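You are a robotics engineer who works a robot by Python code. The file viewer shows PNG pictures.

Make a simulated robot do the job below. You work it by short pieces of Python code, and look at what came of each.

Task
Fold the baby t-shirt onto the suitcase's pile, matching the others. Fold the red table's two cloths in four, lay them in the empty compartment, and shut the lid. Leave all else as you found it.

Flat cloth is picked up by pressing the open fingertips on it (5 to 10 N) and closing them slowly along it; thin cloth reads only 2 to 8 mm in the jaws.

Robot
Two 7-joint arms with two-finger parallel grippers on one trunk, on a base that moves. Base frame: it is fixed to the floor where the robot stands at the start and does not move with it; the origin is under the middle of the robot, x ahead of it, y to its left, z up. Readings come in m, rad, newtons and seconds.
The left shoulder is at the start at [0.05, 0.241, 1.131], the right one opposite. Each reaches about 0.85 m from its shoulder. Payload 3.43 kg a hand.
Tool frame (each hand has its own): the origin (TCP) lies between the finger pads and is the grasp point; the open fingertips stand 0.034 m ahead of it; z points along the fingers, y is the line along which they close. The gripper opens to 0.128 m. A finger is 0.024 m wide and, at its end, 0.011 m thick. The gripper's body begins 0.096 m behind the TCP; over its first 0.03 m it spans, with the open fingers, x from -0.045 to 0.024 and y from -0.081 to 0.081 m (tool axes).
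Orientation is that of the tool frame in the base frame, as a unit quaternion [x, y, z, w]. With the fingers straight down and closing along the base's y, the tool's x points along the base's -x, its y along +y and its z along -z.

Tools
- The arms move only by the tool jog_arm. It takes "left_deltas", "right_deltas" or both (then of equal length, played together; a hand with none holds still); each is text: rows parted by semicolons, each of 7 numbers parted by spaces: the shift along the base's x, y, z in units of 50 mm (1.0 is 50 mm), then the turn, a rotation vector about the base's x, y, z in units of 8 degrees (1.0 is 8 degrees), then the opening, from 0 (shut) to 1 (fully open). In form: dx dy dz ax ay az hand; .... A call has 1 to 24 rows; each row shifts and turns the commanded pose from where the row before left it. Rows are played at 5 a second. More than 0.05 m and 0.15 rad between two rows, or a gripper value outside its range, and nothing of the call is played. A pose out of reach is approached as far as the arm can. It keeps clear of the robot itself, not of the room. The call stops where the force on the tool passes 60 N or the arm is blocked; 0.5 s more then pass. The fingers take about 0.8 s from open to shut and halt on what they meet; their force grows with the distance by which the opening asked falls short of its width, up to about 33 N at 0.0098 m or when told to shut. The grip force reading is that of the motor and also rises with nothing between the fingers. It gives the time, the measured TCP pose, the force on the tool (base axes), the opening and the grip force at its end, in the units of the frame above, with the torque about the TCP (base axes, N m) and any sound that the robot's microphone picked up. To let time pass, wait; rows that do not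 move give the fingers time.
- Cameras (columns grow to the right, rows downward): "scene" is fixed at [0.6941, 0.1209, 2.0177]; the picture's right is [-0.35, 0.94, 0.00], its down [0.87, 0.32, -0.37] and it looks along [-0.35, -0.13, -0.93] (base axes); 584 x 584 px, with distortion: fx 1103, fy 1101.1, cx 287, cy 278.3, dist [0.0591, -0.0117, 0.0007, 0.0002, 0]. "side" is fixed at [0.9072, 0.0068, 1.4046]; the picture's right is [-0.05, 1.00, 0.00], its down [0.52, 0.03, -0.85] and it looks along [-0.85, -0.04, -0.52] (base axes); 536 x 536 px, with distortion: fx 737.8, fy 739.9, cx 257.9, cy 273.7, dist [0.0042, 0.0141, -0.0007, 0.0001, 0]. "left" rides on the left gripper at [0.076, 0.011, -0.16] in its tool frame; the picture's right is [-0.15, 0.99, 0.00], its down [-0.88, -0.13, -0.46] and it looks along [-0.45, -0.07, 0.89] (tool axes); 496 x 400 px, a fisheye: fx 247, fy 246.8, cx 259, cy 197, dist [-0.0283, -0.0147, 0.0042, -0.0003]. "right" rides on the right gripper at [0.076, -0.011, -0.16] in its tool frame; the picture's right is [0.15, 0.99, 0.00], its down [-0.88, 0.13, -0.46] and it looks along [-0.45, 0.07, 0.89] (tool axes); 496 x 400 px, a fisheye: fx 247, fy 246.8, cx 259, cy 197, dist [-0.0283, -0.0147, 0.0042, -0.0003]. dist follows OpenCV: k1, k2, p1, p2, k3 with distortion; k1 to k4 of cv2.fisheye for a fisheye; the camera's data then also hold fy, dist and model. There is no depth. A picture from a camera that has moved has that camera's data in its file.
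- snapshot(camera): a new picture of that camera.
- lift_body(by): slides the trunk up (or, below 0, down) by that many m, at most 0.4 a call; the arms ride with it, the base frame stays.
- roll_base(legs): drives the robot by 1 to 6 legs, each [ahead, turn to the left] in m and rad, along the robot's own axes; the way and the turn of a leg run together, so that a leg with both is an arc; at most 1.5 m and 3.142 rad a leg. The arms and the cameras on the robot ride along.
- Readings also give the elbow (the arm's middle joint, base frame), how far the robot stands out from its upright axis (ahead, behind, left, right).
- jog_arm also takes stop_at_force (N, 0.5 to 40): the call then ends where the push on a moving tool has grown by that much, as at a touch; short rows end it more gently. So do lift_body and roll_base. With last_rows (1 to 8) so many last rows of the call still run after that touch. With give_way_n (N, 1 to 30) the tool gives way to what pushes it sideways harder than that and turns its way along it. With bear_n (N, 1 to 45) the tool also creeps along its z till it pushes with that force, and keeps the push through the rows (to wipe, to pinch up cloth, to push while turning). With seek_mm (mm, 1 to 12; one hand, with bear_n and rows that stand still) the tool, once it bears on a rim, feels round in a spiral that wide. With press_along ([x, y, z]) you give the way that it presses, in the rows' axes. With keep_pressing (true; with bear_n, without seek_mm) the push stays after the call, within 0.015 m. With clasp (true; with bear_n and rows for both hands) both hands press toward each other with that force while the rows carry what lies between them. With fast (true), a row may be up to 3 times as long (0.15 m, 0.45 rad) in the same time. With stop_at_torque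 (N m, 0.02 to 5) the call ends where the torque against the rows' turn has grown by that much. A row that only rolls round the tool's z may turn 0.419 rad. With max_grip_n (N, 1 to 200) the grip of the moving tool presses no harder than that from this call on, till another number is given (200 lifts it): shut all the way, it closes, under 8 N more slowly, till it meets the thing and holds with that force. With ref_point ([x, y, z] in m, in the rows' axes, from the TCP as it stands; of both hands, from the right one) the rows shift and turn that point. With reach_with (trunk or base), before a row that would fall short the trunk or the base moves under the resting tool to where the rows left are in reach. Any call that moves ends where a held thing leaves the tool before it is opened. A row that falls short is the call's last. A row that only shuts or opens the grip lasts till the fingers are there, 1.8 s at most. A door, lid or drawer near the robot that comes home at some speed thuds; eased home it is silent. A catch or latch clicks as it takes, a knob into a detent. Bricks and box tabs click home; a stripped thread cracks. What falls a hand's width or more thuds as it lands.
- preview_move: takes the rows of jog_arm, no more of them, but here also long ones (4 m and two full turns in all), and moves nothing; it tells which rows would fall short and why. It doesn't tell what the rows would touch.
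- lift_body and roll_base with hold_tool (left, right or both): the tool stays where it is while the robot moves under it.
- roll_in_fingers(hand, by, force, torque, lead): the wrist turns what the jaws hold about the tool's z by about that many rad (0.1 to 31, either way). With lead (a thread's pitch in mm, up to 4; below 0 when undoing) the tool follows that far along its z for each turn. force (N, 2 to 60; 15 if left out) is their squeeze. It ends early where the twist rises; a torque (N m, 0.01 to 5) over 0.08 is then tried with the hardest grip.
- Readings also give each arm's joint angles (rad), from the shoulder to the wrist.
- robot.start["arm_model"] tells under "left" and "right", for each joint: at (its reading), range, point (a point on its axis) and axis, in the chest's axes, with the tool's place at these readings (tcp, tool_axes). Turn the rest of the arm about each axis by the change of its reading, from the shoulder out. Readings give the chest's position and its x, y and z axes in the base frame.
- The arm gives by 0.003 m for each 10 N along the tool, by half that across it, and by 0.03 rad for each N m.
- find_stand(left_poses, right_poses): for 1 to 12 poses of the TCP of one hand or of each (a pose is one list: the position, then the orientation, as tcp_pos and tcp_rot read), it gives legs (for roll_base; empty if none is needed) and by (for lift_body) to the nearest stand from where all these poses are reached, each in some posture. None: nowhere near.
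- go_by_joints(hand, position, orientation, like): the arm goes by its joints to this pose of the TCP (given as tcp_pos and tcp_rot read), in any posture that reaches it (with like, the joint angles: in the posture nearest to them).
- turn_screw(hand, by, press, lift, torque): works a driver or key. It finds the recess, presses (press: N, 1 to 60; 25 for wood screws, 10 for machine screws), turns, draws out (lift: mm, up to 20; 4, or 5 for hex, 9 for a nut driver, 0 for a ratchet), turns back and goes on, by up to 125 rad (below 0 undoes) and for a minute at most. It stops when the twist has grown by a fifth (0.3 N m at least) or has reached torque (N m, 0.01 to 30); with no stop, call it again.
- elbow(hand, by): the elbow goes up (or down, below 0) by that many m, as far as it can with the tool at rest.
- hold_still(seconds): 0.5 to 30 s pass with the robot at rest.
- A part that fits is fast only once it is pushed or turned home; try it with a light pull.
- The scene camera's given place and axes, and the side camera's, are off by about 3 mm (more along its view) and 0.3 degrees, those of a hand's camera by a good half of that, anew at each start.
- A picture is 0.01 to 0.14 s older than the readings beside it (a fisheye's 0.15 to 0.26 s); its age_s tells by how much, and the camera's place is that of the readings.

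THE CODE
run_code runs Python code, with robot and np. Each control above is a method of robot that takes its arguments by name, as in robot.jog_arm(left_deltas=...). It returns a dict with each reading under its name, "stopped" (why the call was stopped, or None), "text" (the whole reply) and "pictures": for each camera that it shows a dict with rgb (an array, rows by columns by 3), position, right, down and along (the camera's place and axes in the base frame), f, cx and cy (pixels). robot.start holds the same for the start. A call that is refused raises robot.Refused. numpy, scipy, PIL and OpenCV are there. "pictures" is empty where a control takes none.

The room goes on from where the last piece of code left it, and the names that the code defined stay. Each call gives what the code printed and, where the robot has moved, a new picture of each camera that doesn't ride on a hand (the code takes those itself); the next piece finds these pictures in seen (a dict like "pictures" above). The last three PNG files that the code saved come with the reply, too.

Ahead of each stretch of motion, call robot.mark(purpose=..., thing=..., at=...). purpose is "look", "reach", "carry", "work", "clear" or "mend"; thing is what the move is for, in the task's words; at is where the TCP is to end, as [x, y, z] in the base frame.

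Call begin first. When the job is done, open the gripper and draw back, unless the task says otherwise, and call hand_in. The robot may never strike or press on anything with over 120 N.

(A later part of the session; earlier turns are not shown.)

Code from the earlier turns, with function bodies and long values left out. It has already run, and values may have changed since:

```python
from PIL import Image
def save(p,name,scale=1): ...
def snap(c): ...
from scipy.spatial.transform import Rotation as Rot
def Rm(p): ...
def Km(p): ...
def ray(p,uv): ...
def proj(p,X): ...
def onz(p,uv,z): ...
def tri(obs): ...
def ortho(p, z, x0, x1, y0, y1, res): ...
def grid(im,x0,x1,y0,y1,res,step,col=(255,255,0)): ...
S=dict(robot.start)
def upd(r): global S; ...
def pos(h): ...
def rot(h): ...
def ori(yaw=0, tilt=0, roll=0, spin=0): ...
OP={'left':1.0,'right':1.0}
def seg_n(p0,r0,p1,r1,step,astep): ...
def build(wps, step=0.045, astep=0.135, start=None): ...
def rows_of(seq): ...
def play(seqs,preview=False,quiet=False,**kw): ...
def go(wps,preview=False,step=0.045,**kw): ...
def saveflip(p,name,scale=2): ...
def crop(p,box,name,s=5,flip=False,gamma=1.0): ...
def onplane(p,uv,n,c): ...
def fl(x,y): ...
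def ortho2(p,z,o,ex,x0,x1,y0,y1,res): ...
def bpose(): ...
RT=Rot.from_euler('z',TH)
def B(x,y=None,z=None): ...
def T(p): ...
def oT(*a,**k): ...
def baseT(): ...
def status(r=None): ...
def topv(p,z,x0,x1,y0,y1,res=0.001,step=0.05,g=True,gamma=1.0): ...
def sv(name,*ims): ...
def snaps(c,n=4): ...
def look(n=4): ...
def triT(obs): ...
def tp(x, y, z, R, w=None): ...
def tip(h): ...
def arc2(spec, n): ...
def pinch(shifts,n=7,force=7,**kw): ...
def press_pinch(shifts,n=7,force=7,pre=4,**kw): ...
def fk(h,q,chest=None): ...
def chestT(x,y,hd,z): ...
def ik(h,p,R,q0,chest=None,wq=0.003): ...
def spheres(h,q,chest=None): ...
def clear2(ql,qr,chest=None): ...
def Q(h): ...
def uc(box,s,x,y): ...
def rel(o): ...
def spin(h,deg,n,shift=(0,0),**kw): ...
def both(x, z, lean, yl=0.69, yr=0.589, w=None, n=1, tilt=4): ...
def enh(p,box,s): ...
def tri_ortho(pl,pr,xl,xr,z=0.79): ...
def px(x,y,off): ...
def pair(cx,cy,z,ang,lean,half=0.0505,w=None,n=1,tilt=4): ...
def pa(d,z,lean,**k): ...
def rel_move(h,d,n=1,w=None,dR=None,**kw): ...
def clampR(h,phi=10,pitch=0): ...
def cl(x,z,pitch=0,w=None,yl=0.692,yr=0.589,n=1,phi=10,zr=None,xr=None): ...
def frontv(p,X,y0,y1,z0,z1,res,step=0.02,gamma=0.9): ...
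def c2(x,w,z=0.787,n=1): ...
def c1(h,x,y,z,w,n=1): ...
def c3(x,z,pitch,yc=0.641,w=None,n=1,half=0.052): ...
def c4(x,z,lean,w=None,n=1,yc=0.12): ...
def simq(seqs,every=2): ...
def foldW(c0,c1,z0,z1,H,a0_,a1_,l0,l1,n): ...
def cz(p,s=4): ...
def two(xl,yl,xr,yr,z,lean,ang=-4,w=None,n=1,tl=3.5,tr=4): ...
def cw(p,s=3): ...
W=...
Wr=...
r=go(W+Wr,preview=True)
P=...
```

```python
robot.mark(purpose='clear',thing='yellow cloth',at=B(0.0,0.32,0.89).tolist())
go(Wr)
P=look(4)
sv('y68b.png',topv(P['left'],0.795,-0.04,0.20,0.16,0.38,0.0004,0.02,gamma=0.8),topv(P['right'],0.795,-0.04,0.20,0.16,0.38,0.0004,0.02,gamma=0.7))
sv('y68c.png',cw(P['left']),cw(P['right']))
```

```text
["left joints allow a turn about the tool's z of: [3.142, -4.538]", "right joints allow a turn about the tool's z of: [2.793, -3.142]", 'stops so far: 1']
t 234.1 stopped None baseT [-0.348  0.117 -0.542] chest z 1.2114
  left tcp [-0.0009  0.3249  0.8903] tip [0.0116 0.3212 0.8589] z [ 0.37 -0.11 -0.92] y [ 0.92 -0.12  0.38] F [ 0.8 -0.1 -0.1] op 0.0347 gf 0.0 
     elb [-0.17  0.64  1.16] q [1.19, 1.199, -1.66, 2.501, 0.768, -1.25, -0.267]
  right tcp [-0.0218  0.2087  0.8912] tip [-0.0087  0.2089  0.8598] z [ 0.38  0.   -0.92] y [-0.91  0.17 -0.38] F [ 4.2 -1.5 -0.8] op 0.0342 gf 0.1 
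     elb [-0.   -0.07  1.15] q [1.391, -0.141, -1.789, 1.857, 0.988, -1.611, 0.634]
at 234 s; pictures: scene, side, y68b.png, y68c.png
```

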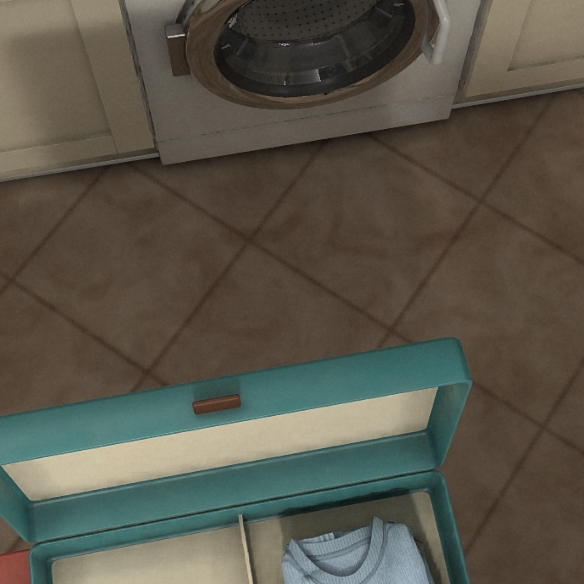

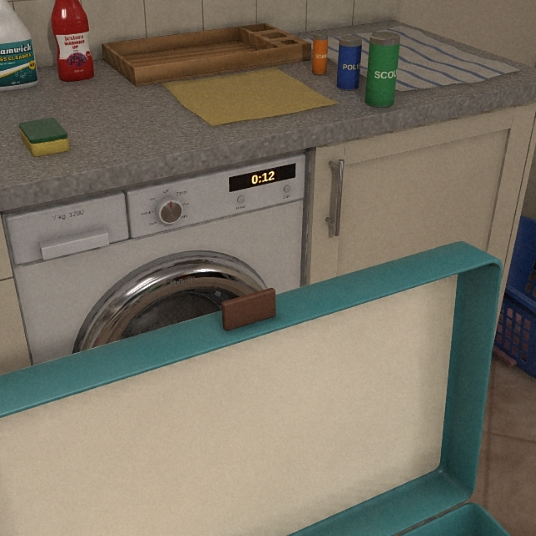

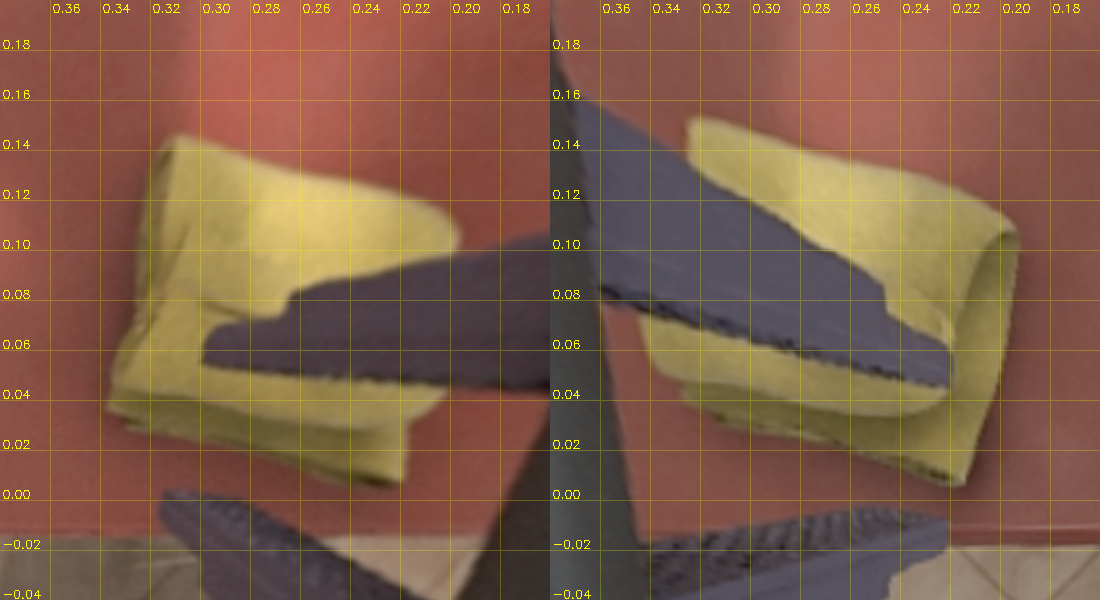

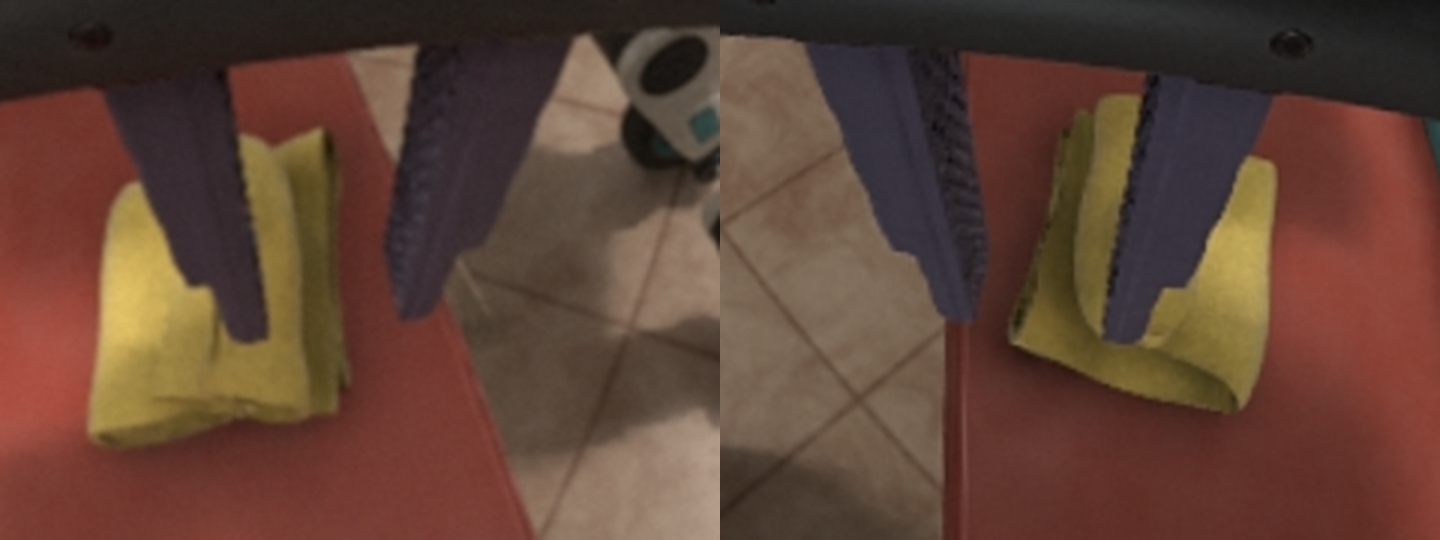

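```python
P=look(8)
def fz(p,x0,x1,y0,y1,s,g=0.8):
    a=np.asarray(p['rgb'])[::-1,::-1][y0:y1,x0:x1].astype(float)
    lo,hi=np.percentile(a,0.5),np.percentile(a,99.8)
    a=np.clip((a-lo)/(hi-lo),0,1)**g*255
    return np.asarray(Image.fromarray(a.astype(np.uint8)).resize(((x1-x0)*s,(y1-y0)*s),Image.BICUBIC))
def ufz(x0,y0,s,x,y): return (495-(x0+(x+0.5)/s-0.5),399-(y0+(y+0.5)/s-0.5))
sv('y69l.png',fz(P['left'],150,260,160,290,7)); sv('y69r.png',fz(P['right'],215,325,150,280,7))
```

```text
at 234 s; pictures: y69l.png, y69r.png
```

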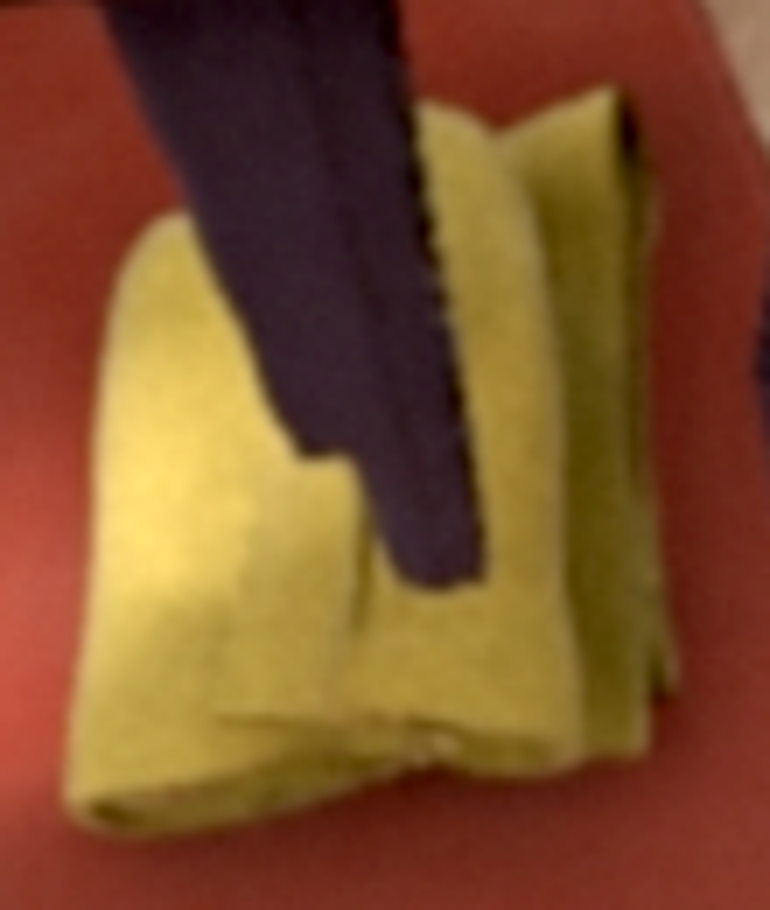

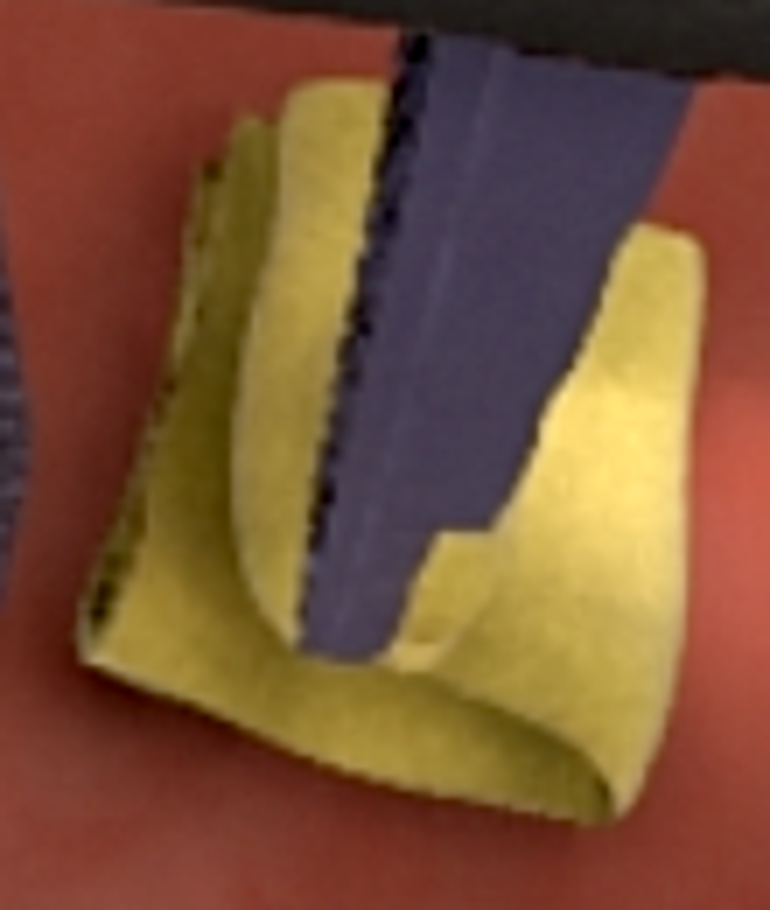

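```python
L=lambda x,y: ufz(150,160,7,x,y); Rr=lambda x,y: ufz(215,150,7,x,y)
for n,a,b in [('near-right',(615,92),(88,660)),('NL B',(645,752),(245,120)),('NL A',(675,690),(205,165)),('crease L',(72,795),(695,235)),('cuff fold L',(572,740),(295,90)),('cuff R',(430,100),(420,670)),('crease R',(165,215),(625,790))]:
    print(n,triT([(P['left'],L(*a)),(P['right'],Rr(*b))]))
for n,a in [('cuff edge L',(345,700)),('cuff edge L2',(360,530)),('cuff fold mid',(560,400)),('crease mid',(97,450))]:
    print(n,[T(onz(P['left'],[L(*a)],z)[0]).round(3) for z in (0.80,0.81,0.82)])
for n,a in [('cuff edge R',(500,560)),('cuff edge R2',(450,650)),('cuff fold mid',(235,450)),('crease mid',(690,520))]:
    print(n,[T(onz(P['right'],[Rr(*a)],z)[0]).round(3) for z in (0.80,0.81,0.82)])
print(T(P['left']['position']),T(P['right']['position']))
```

```text
near-right (array([0.0087, 0.2163, 0.7901]), [[0.5, -0.1], [0.6, 0.1]])
NL B (array([0.0426, 0.3337, 0.7852]), [[2.5, -0.3], [2.0, 0.3]])
NL A (array([0.0358, 0.3242, 0.7804]), [[2.2, -0.3], [1.8, 0.3]])
crease L (array([0.1361, 0.3138, 0.8089]), [[1.5, 0.1], [1.2, -0.0]])
cuff fold L (array([0.0477, 0.3325, 0.7995]), [[1.6, -0.1], [1.3, 0.2]])
cuff R (array([0.0454, 0.2124, 0.8137]), [[7.6, 0.1], [8.8, 1.2]])
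crease R (array([0.1044, 0.1977, 0.7987]), [[1.8, 0.1], [2.1, 0.0]])
cuff edge L [array([0.082, 0.313, 0.8  ]), array([0.077, 0.317, 0.81 ]), array([0.072, 0.321, 0.82 ])]
cuff edge L2 [array([0.072, 0.285, 0.8  ]), array([0.068, 0.29 , 0.81 ]), array([0.063, 0.296, 0.82 ])]
cuff fold mid [array([0.032, 0.278, 0.8  ]), array([0.029, 0.283, 0.81 ]), array([0.026, 0.289, 0.82 ])]
crease mid [array([0.124, 0.245, 0.8  ]), array([0.117, 0.253, 0.81 ]), array([0.11, 0.26, 0.82])]
cuff edge R [array([0.084, 0.239, 0.8  ]), array([0.077, 0.234, 0.81 ]), array([0.07, 0.23, 0.82])]
cuff edge R2 [array([0.072, 0.221, 0.8  ]), array([0.065, 0.217, 0.81 ]), array([0.058, 0.213, 0.82 ])]
cuff fold mid [array([0.032, 0.253, 0.8  ]), array([0.027, 0.248, 0.81 ]), array([0.022, 0.243, 0.82 ])]
crease mid [array([0.131, 0.252, 0.8  ]), array([0.122, 0.247, 0.81 ]), array([0.113, 0.242, 0.82 ])]
[-0.0379  0.4168  1.0377] [-0.0851  0.1319  1.0372]
at 234 s; pictures: none, as the robot has not moved
```

```python
robot.mark(purpose='reach',thing='yellow cloth',at=B(0.103,0.261,0.86).tolist())
RP=oT(-105,0,10)
W=[{'left':tp(0.06,0.30,0.855,oT(-103,2,15),0.046),'right':tp(0.03,0.125,0.865,oT(78,22,-10),0.034),'n':3},
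   {'left':tp(0.1085,0.2595,0.828,RP,0.046),'right':tp(0.07,0.085,0.85,oT(75,40,0),0.034),'n':4}]
print(simq(build(W)))
r=go(W,preview=True)
if 'every row' in r['text']:
    go(W)
    P=look(6)
    sv('y70l.png',fz(P['left'],180,320,150,290,6)); saveflip(P['right'],'y70r.png')
    sv('y70t.png',topv(P['left'],0.797,0.0,0.18,0.17,0.35,0.0003,0.01,gamma=0.8),topv(P['right'],0.797,0.0,0.18,0.17,0.35,0.0003,0.01,gamma=0.7))
```

```text
[(1, 0.072, np.float64(0.0)), (3, 0.145, np.float64(0.0)), (5, 0.151, np.float64(0.0)), (7, 0.154, np.float64(0.0)), (7, 0.154, np.float64(0.0))]
7 rows: every row is in reach
["left joints allow a turn about the tool's z of: [2.443, -4.189]", "right joints allow a turn about the tool's z of: [3.316, -4.363]", 'stops so far: 1']
t 236.0 stopped None baseT [-0.348  0.117 -0.542] chest z 1.2117
  left tcp [0.1031 0.26   0.8623] tip [0.1088 0.2585 0.8288] z [ 0.17 -0.04 -0.98] y [ 0.95 -0.26  0.17] F [ 0.1  0.7 -0.8] op 0.0456 gf 0.0 
     elb [-0.05  0.54  1.15] q [1.311, 0.726, -1.639, 1.911, 1.155, -1.314, -0.572]
  right tcp [0.0655 0.064  0.8755] tip [0.0709 0.0853 0.8495] z [ 0.16  0.62 -0.77] y [-0.97  0.26  0.01] F [ 1.9  0.1 -1.6] op 0.0342 gf 0.2 
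     elb [-0.09 -0.35  1.14] q [1.255, 0.831, -1.723, 1.986, 1.34, -0.621, -0.185]
at 236 s; pictures: scene, side, y70l.png, y70r.png, y70t.png
```

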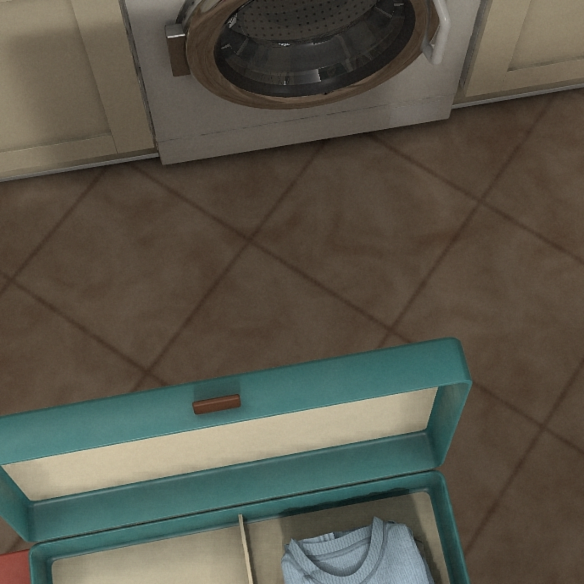

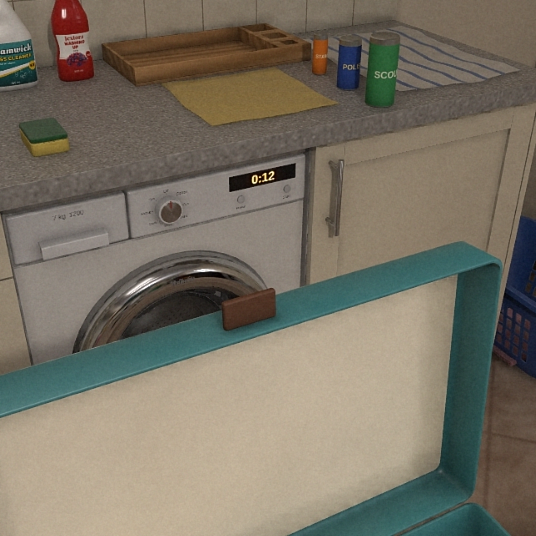

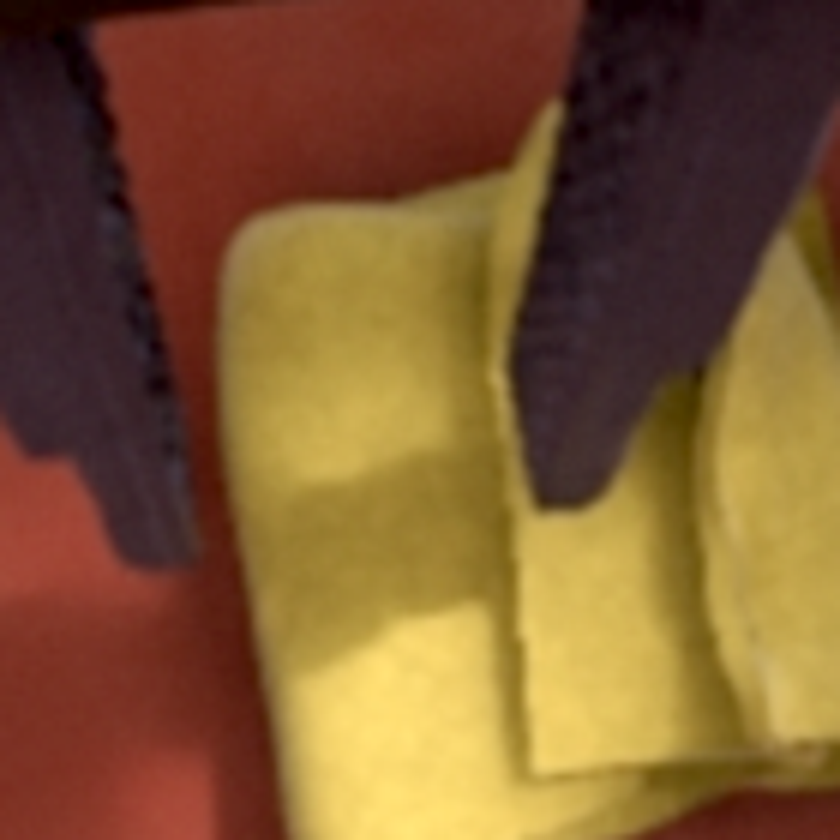

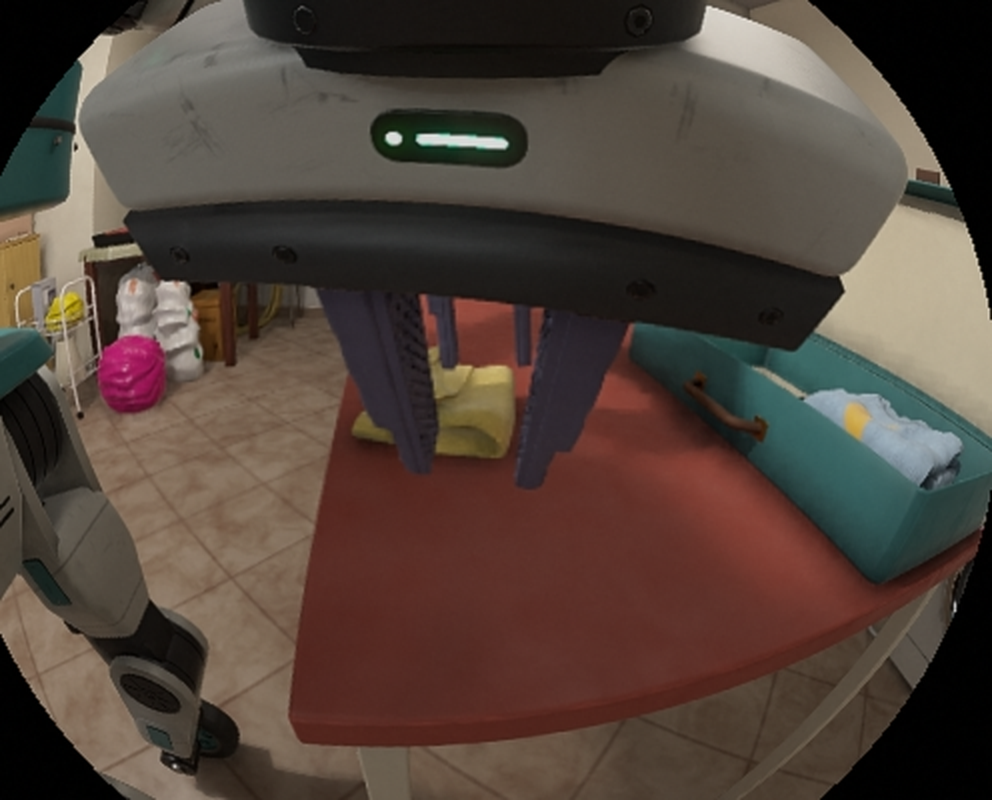

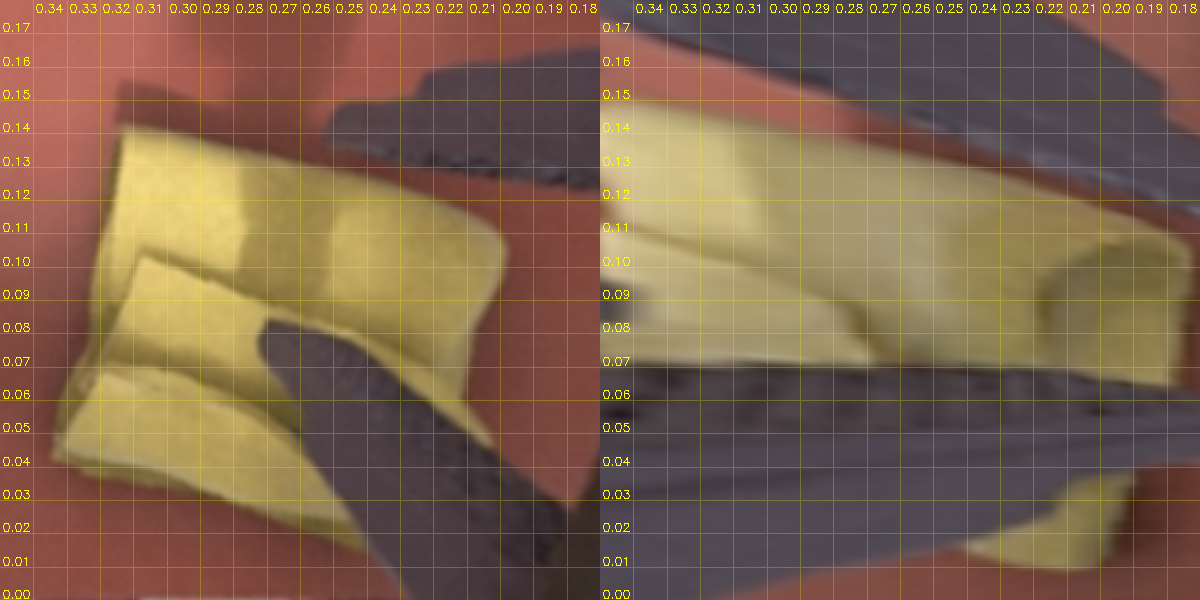

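```python
RP=oT(-105,0,7)
go([{'left':tp(0.1175,0.2575,0.815,RP,0.040),'n':2},{'left':tp(0.1175,0.2575,0.7955,RP,0.040),'n':3}])
P=look(4); a=fz(P['left'],180,320,150,290,4); b=fz(P['right'],185,285,140,240,6)[:560]
go([{'left':tp(0.1185,0.2572,0.7935,RP,0.0),'n':7},{'left':(None,None,0.0),'n':2}])
P=look(4)
sv('y71a.png',a,b)
sv('y71b.png',fz(P['left'],180,320,150,290,4),fz(P['right'],185,285,140,240,6)[:560])
```

```text
["left joints allow a turn about the tool's z of: [2.443, -4.712]", 'stops so far: 1']
t 237.5 stopped None baseT [-0.348  0.117 -0.542] chest z 1.2118
  left tcp [0.1137 0.259  0.8317] tip [0.1175 0.2578 0.7979] z [ 0.11 -0.03 -0.99] y [ 0.96 -0.25  0.12] F [ 0.5 -0.4  7.4] op 0.0396 gf 0.0 
     elb [-0.05  0.53  1.13] q [1.267, 0.665, -1.649, 1.768, 1.187, -1.286, -0.648]
  right tcp [0.0649 0.0635 0.8753] tip [0.0704 0.0846 0.8492] z [ 0.16  0.62 -0.77] y [-0.97  0.26  0.  ] F [ 1.5 -0.2 -2.2] op 0.0342 gf 0.1 
     elb [-0.09 -0.35  1.14] q [1.255, 0.831, -1.723, 1.988, 1.335, -0.625, -0.182]
["left joints allow a turn about the tool's z of: [2.443, -4.712]", 'stops so far: 1']
t 239.6 stopped None baseT [-0.348  0.117 -0.542] chest z 1.2117
  left tcp [0.1143 0.2579 0.8302] tip [0.1183 0.257  0.7965] z [ 0.12 -0.03 -0.99] y [ 0.96 -0.26  0.12] F [-1.6  1.3 11.4] op 0.0093 gf 32.6 
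     elb [-0.05  0.52  1.13] q [1.265, 0.658, -1.651, 1.765, 1.175, -1.288, -0.646]
  right tcp [0.0644 0.0634 0.8755] tip [0.0699 0.0845 0.8494] z [ 0.16  0.62 -0.77] y [-0.97  0.26  0.  ] F [ 1.6 -0.2 -2.3] op 0.0342 gf 0.0 
     elb [-0.09 -0.35  1.14] q [1.255, 0.831, -1.723, 1.988, 1.335, -0.625, -0.182]
at 240 s; pictures: scene, side, y71a.png, y71b.png
```

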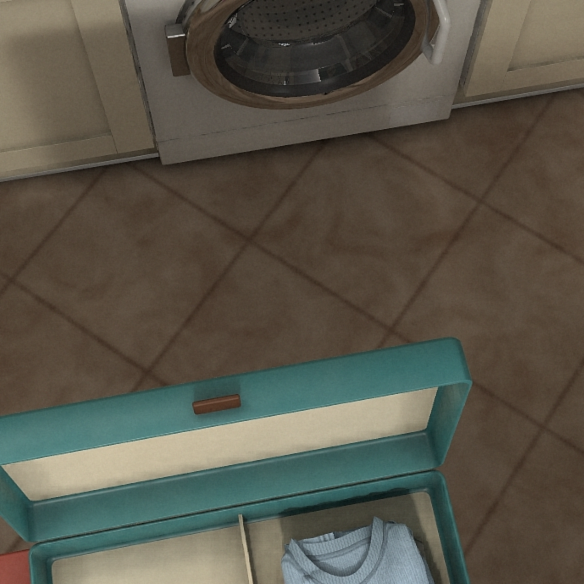

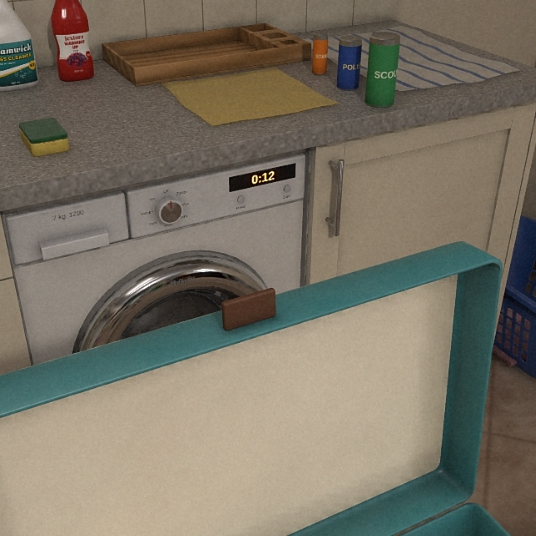

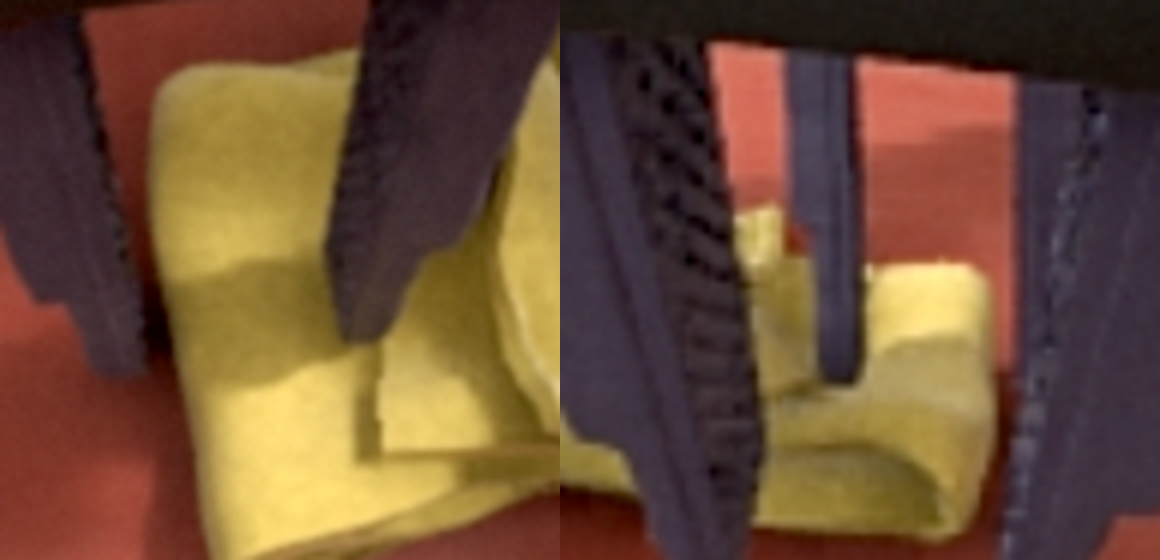

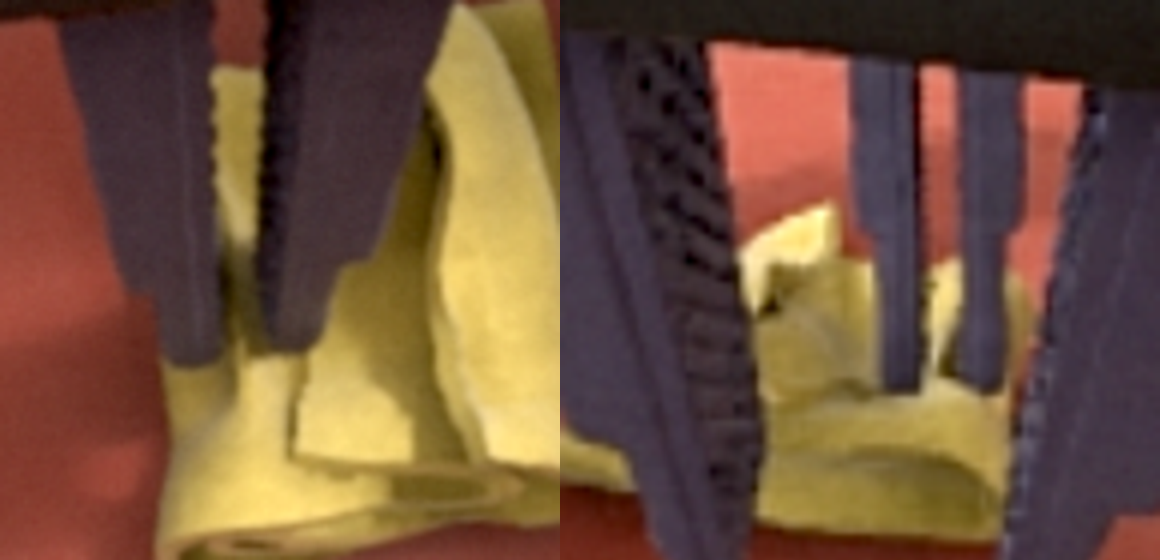

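```python
robot.mark(purpose='carry',thing='yellow cloth',at=B(0.43,0.34,0.83).tolist())
go([{'left':tp(0.114,0.258,0.83,oT(-105,0,5)),'right':tp(0.07,0.085,0.865,oT(75,45,0),0.06),'n':3},
    {'left':tp(0.105,0.261,0.885,oT(-105,0,3)),'right':tp(0.07,0.085,0.89,oT(75,52,0),0.08),'n':3},
    {'left':tp(0.115,0.262,0.94,oT(-102,0,5)),'right':tp(0.07,0.085,0.915,oT(75,58,0),0.09),'n':3},{'left':(None,None,None),'right':(None,None,None),'n':2}])
P=look(4)
saveflip(P['right'],'y72r.png'); sv('y72l.png',fz(P['left'],170,330,140,290,5))
```

```text
["left joints allow a turn about the tool's z of: [2.269, -3.665]", "right joints allow a turn about the tool's z of: [4.538, -2.269]", 'stops so far: 1']
t 241.9 stopped None baseT [-0.348  0.117 -0.542] chest z 1.2123
  left tcp [0.112  0.2634 0.9684] tip [0.115  0.2627 0.9345] z [ 0.09 -0.02 -1.  ] y [ 0.97 -0.21  0.09] F [0.5 0.2 0.2] op 0.0083 gf 30.2 
     elb [-0.04  0.54  1.2 ] q [1.522, 0.707, -1.538, 1.871, 1.461, -1.529, -0.604]
  right tcp [0.0637 0.0568 0.9332] tip [0.0714 0.0847 0.9153] z [ 0.23  0.82 -0.53] y [-0.96  0.27  0.  ] F [ 2.3 -2.8 -2. ] op 0.0904 gf 0.1 
     elb [-0.14 -0.38  1.14] q [1.159, 1.019, -1.627, 2.061, 1.719, -0.368, -0.627]
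at 242 s; pictures: scene, side, y72r.png, y72l.png
```

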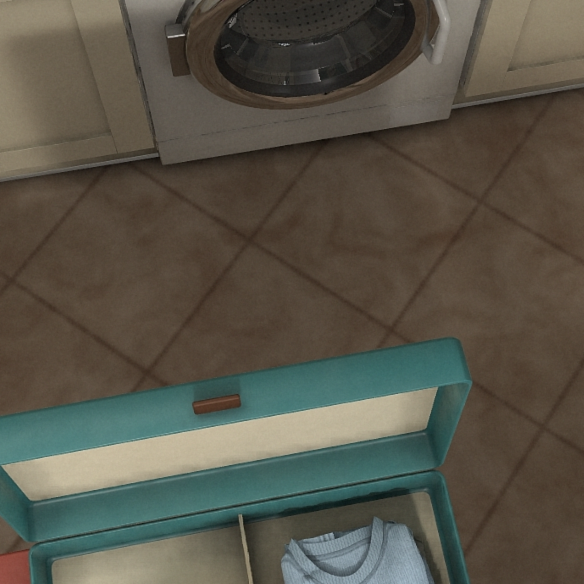

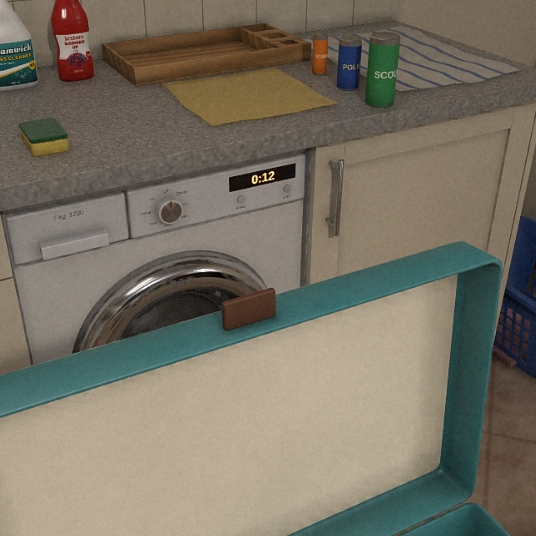

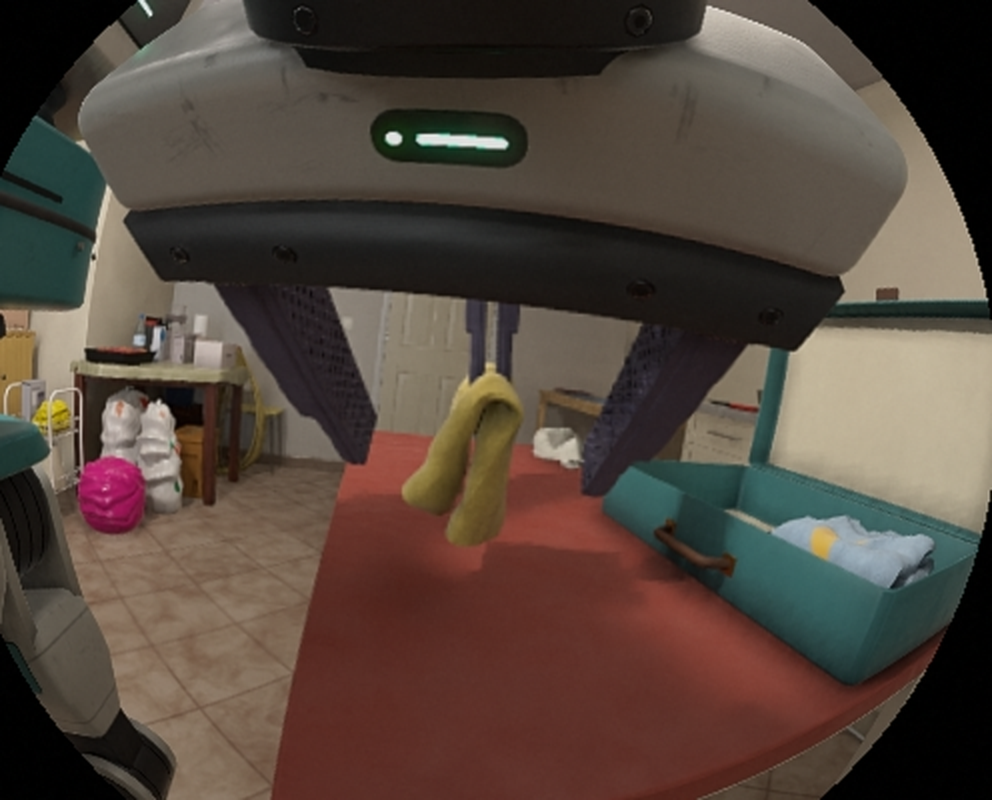

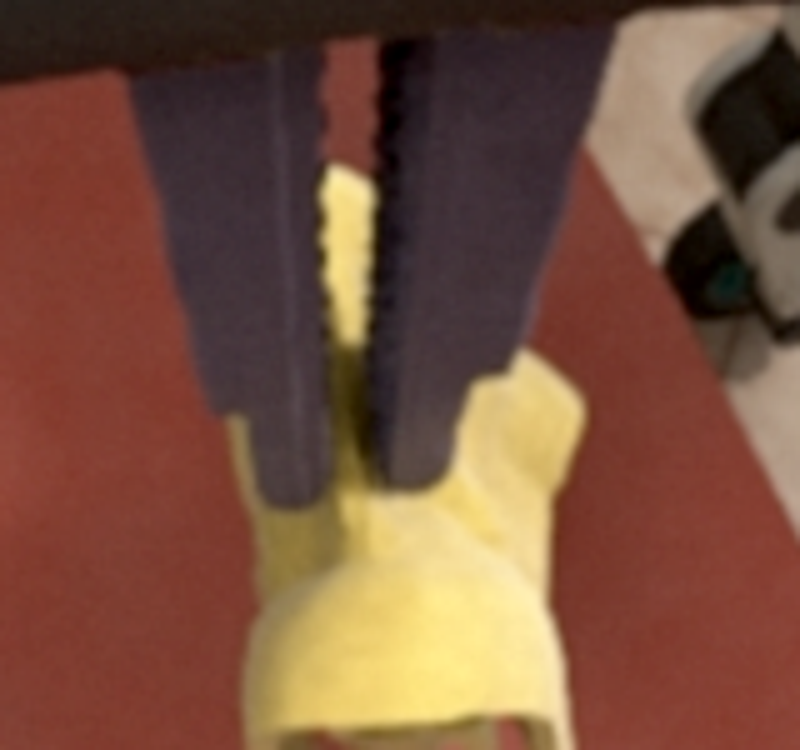

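```python
P=look(8)
sv('y73r.png',fz(P['right'],190,280,170,285,8,0.7))
sv('y73l.png',fz(P['left'],170,330,170,330,5))
pr=P['right']
def ony(p,uv,Y):
    o=T(p['position']); d=RT.inv().apply(ray(p,[uv])[0]); return (o+d*(Y-o[1])/d[1]).round(3)
for n,a in [('far bottom',(470,545)),('near bottom',(435,514)),('near out',(403,495)),('top',(492,375))]:
    print(n,[ony(pr,fl(*a),Y) for Y in (0.20,0.215,0.26)])
```

```text
far bottom [array([0.102, 0.2  , 0.827]), array([0.105, 0.215, 0.821]), array([0.116, 0.26 , 0.803])]
near bottom [array([0.075, 0.2  , 0.848]), array([0.077, 0.215, 0.843]), array([0.084, 0.26 , 0.828])]
near out [array([0.052, 0.2  , 0.86 ]), array([0.053, 0.215, 0.855]), array([0.057, 0.26 , 0.842])]
top [array([0.102, 0.2  , 0.945]), array([0.105, 0.215, 0.945]), array([0.116, 0.26 , 0.944])]
at 244 s; pictures: y73r.png, y73l.png
```

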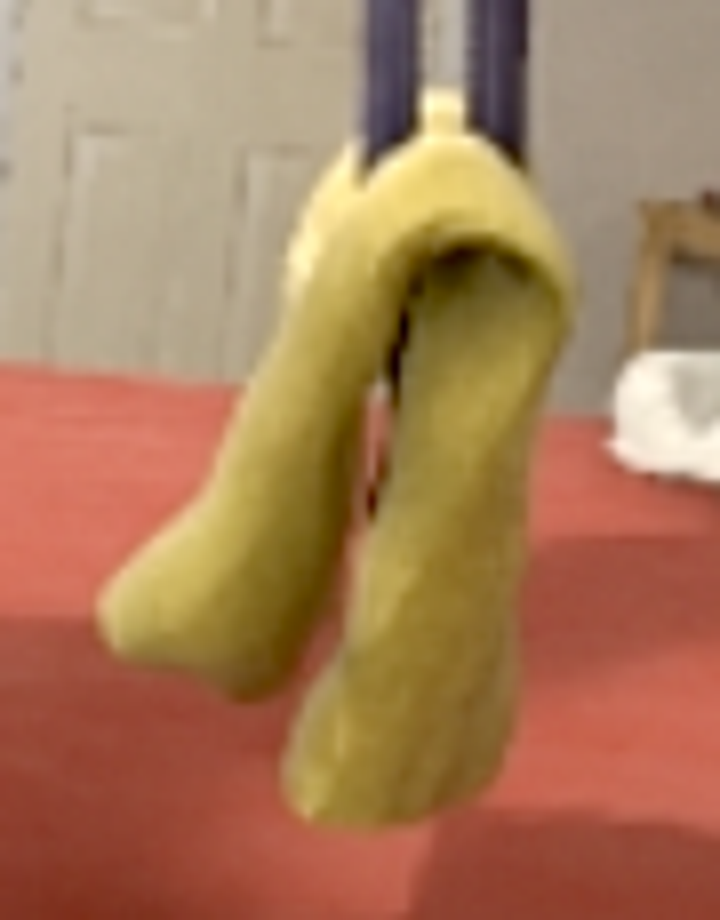

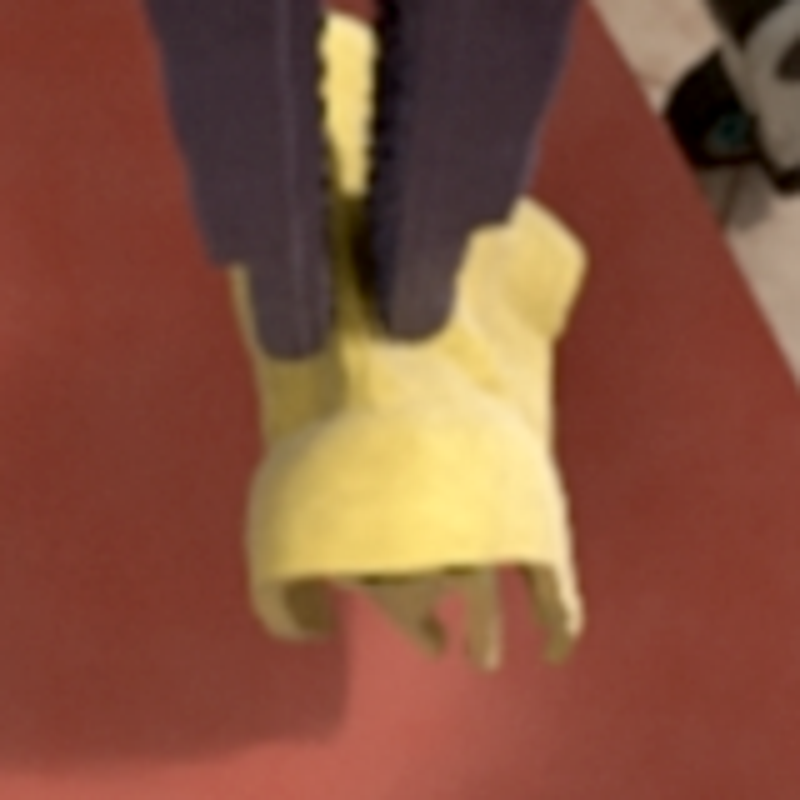

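```python
r=upd(robot.roll_base(legs=[[0.083,0.0]])); print(r['stopped'],baseT())
def oL(yaw,lean):  # lean about the table's Y axis (fingers toward +X), after the yaw
    return RT*Rot.from_euler('y',-lean,degrees=True)*ori(yaw,0,0)
W=[{'left':tp(0.26,0.30,0.995,oL(-40,6))},{'left':tp(0.37,0.33,1.0,oL(30,14))},{'left':tp(0.47,0.34,0.985,oL(80,26))},{'left':tp(0.505,0.34,0.945,oL(90,32))}]
WL=[{'left':tp(0.512,0.34,0.905,oL(90,33)),'n':2},{'left':tp(0.488,0.34,0.882,oL(90,32)),'n':2},{'left':tp(0.455,0.34,0.853,oL(90,30)),'n':2},{'left':tp(0.42,0.34,0.825,oL(90,26)),'n':2},{'left':tp(0.397,0.34,0.804,oL(90,20)),'n':2}]
print(simq(build(W+WL),every=4))
r=go(W+WL,preview=True)
```

```text
None [-0.266   0.1126 -0.8285]
[(1, 0.17, np.float64(0.0)), (5, 0.2, np.float64(0.0)), (9, 0.233, np.float64(0.0)), (13, 0.263, np.float64(0.0)), (17, 0.297, np.float64(0.0)), (21, 0.309, np.float64(0.0)), (25, 0.324, np.float64(0.0)), (29, 0.313, np.float64(0.0)), (33, 0.267, np.float64(0.0)), (37, 0.228, np.float64(0.0)), (38, 0.225, np.float64(0.0))]
38 rows: every row is in reach
at 246 s; pictures: scene, side
```

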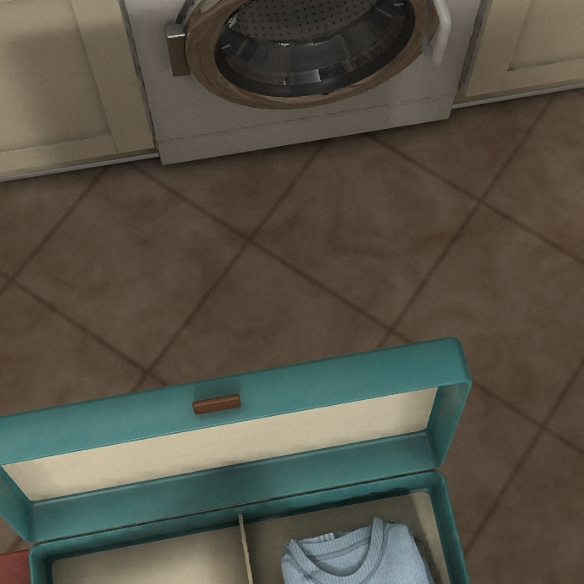

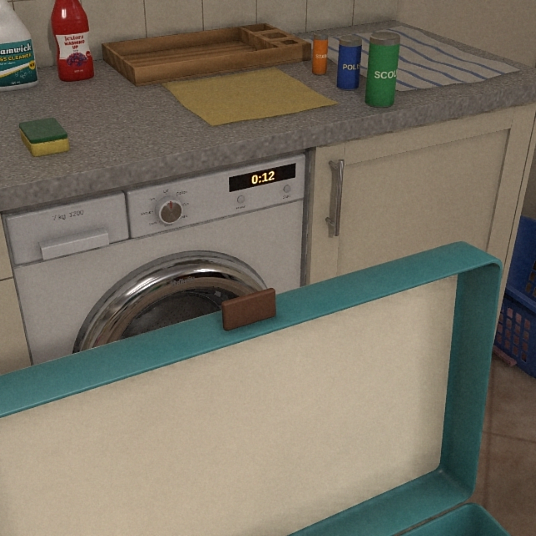

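```python
go(W)
P=look(4)
saveflip(P['left'],'y74l.png'); sv('y74r.png',fz(P['right'],300,450,130,290,5,0.8))
```

```text
["left joints allow a turn about the tool's z of: [4.712, -1.396]", 'stops so far: 1']
["left joints allow a turn about the tool's z of: [5.061, -1.047]", 'stops so far: 1']
t 255.2 stopped None baseT [-0.266  0.113 -0.828] chest z 1.2129
  left tcp [0.488  0.3396 0.9738] tip [0.5061 0.3395 0.945 ] z [ 0.53 -0.   -0.85] y [-0.85  0.   -0.53] F [ 0.4  0.9 -1. ] op 0.0045 gf 33.3 
     elb [0.08 0.45 1.17] q [1.426, 0.389, -1.375, 0.822, 1.121, -1.077, 2.07]
  right tcp [0.146  0.0553 0.9334] tip [0.1536 0.0832 0.9154] z [ 0.23  0.82 -0.53] y [-0.96  0.26 -0.  ] F [ 1.  -2.  -1.3] op 0.0904 gf 0.1 
     elb [-0.06 -0.38  1.14] q [1.173, 1.018, -1.644, 2.061, 1.726, -0.36, -0.632]
at 255 s; pictures: scene, side, y74l.png, y74r.png
```

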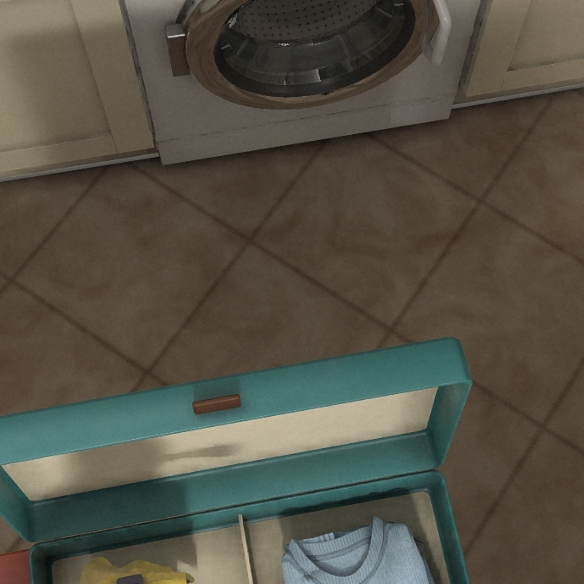

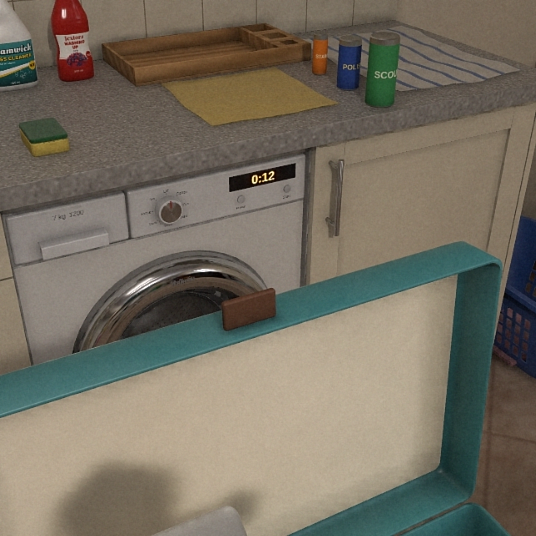

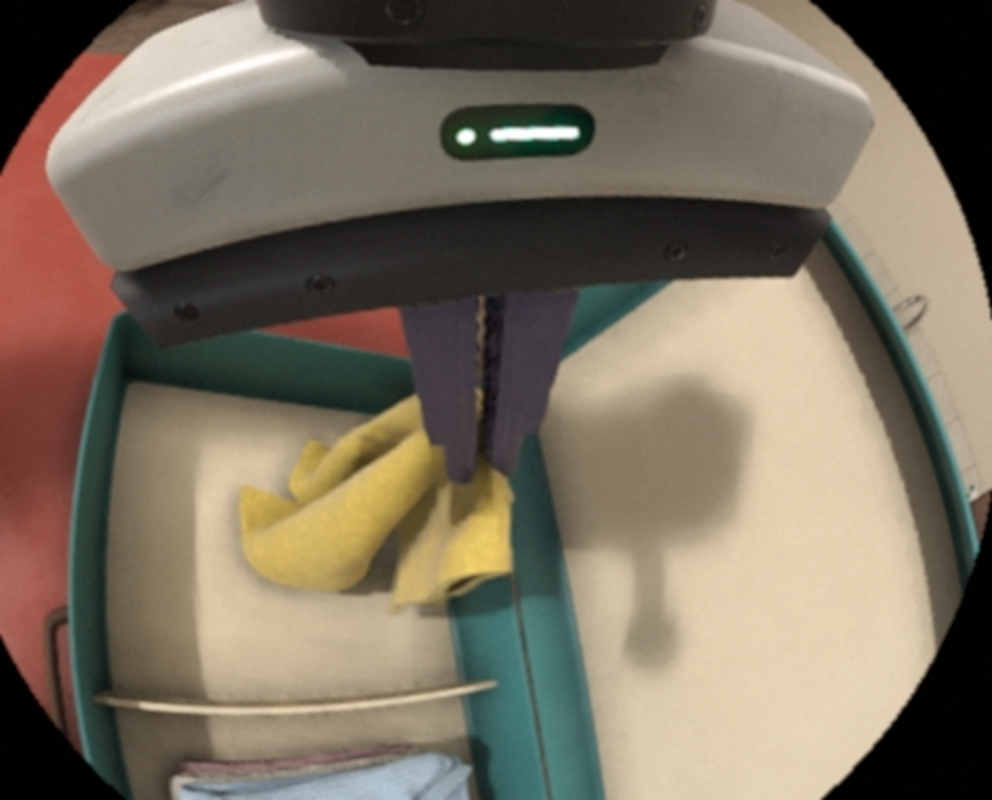

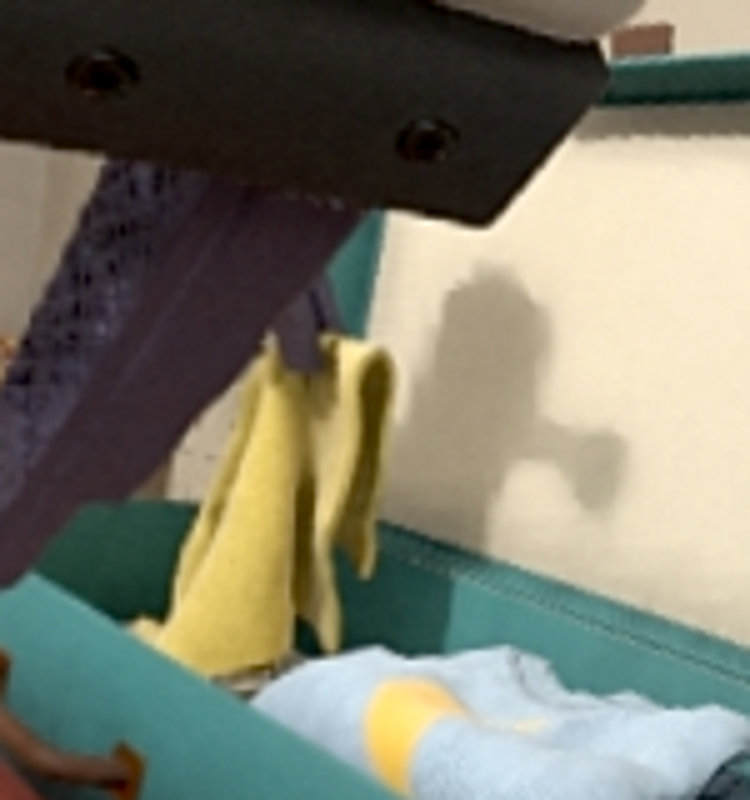

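```python
robot.mark(purpose='mend',thing='yellow cloth',at=B(0.25,0.47,1.11).tolist())
W=[{'left':tp(0.48,0.34,1.03,oL(75,38))},{'left':tp(0.44,0.35,1.10,oL(55,45))},{'left':tp(0.34,0.42,1.105,oL(25,45))},{'left':tp(0.28,0.52,1.07,oL(0,42))}]
r=go(W,preview=True)
if 'every row' in r['text']:
    go(W)
    P=look(4)
    saveflip(P['left'],'y75l.png'); saveflip(P['right'],'y75r.png')
```

```text
14 rows: every row is in reach
["left joints allow a turn about the tool's z of: [3.491, -2.269]", 'stops so far: 1']
t 258.7 stopped None baseT [-0.266  0.113 -0.828] chest z 1.211
  left tcp [0.257  0.5195 1.0952] tip [0.2797 0.5195 1.0699] z [ 0.67  0.   -0.74] y [-0.  1.  0.] F [ 0.2  1.4 -1.8] op 0.0044 gf 32.5 
     elb [-0.16  0.66  1.22] q [1.686, 1.485, -1.489, 2.026, 1.26, -1.133, 0.625]
  right tcp [0.146  0.0552 0.9331] tip [0.1537 0.083  0.9152] z [ 0.23  0.82 -0.53] y [-0.96  0.27  0.  ] F [ 1.3 -1.9 -2.6] op 0.0904 gf 0.0 
     elb [-0.06 -0.38  1.14] q [1.176, 1.019, -1.644, 2.065, 1.724, -0.361, -0.627]
at 259 s; pictures: scene, side, y75l.png, y75r.png
```

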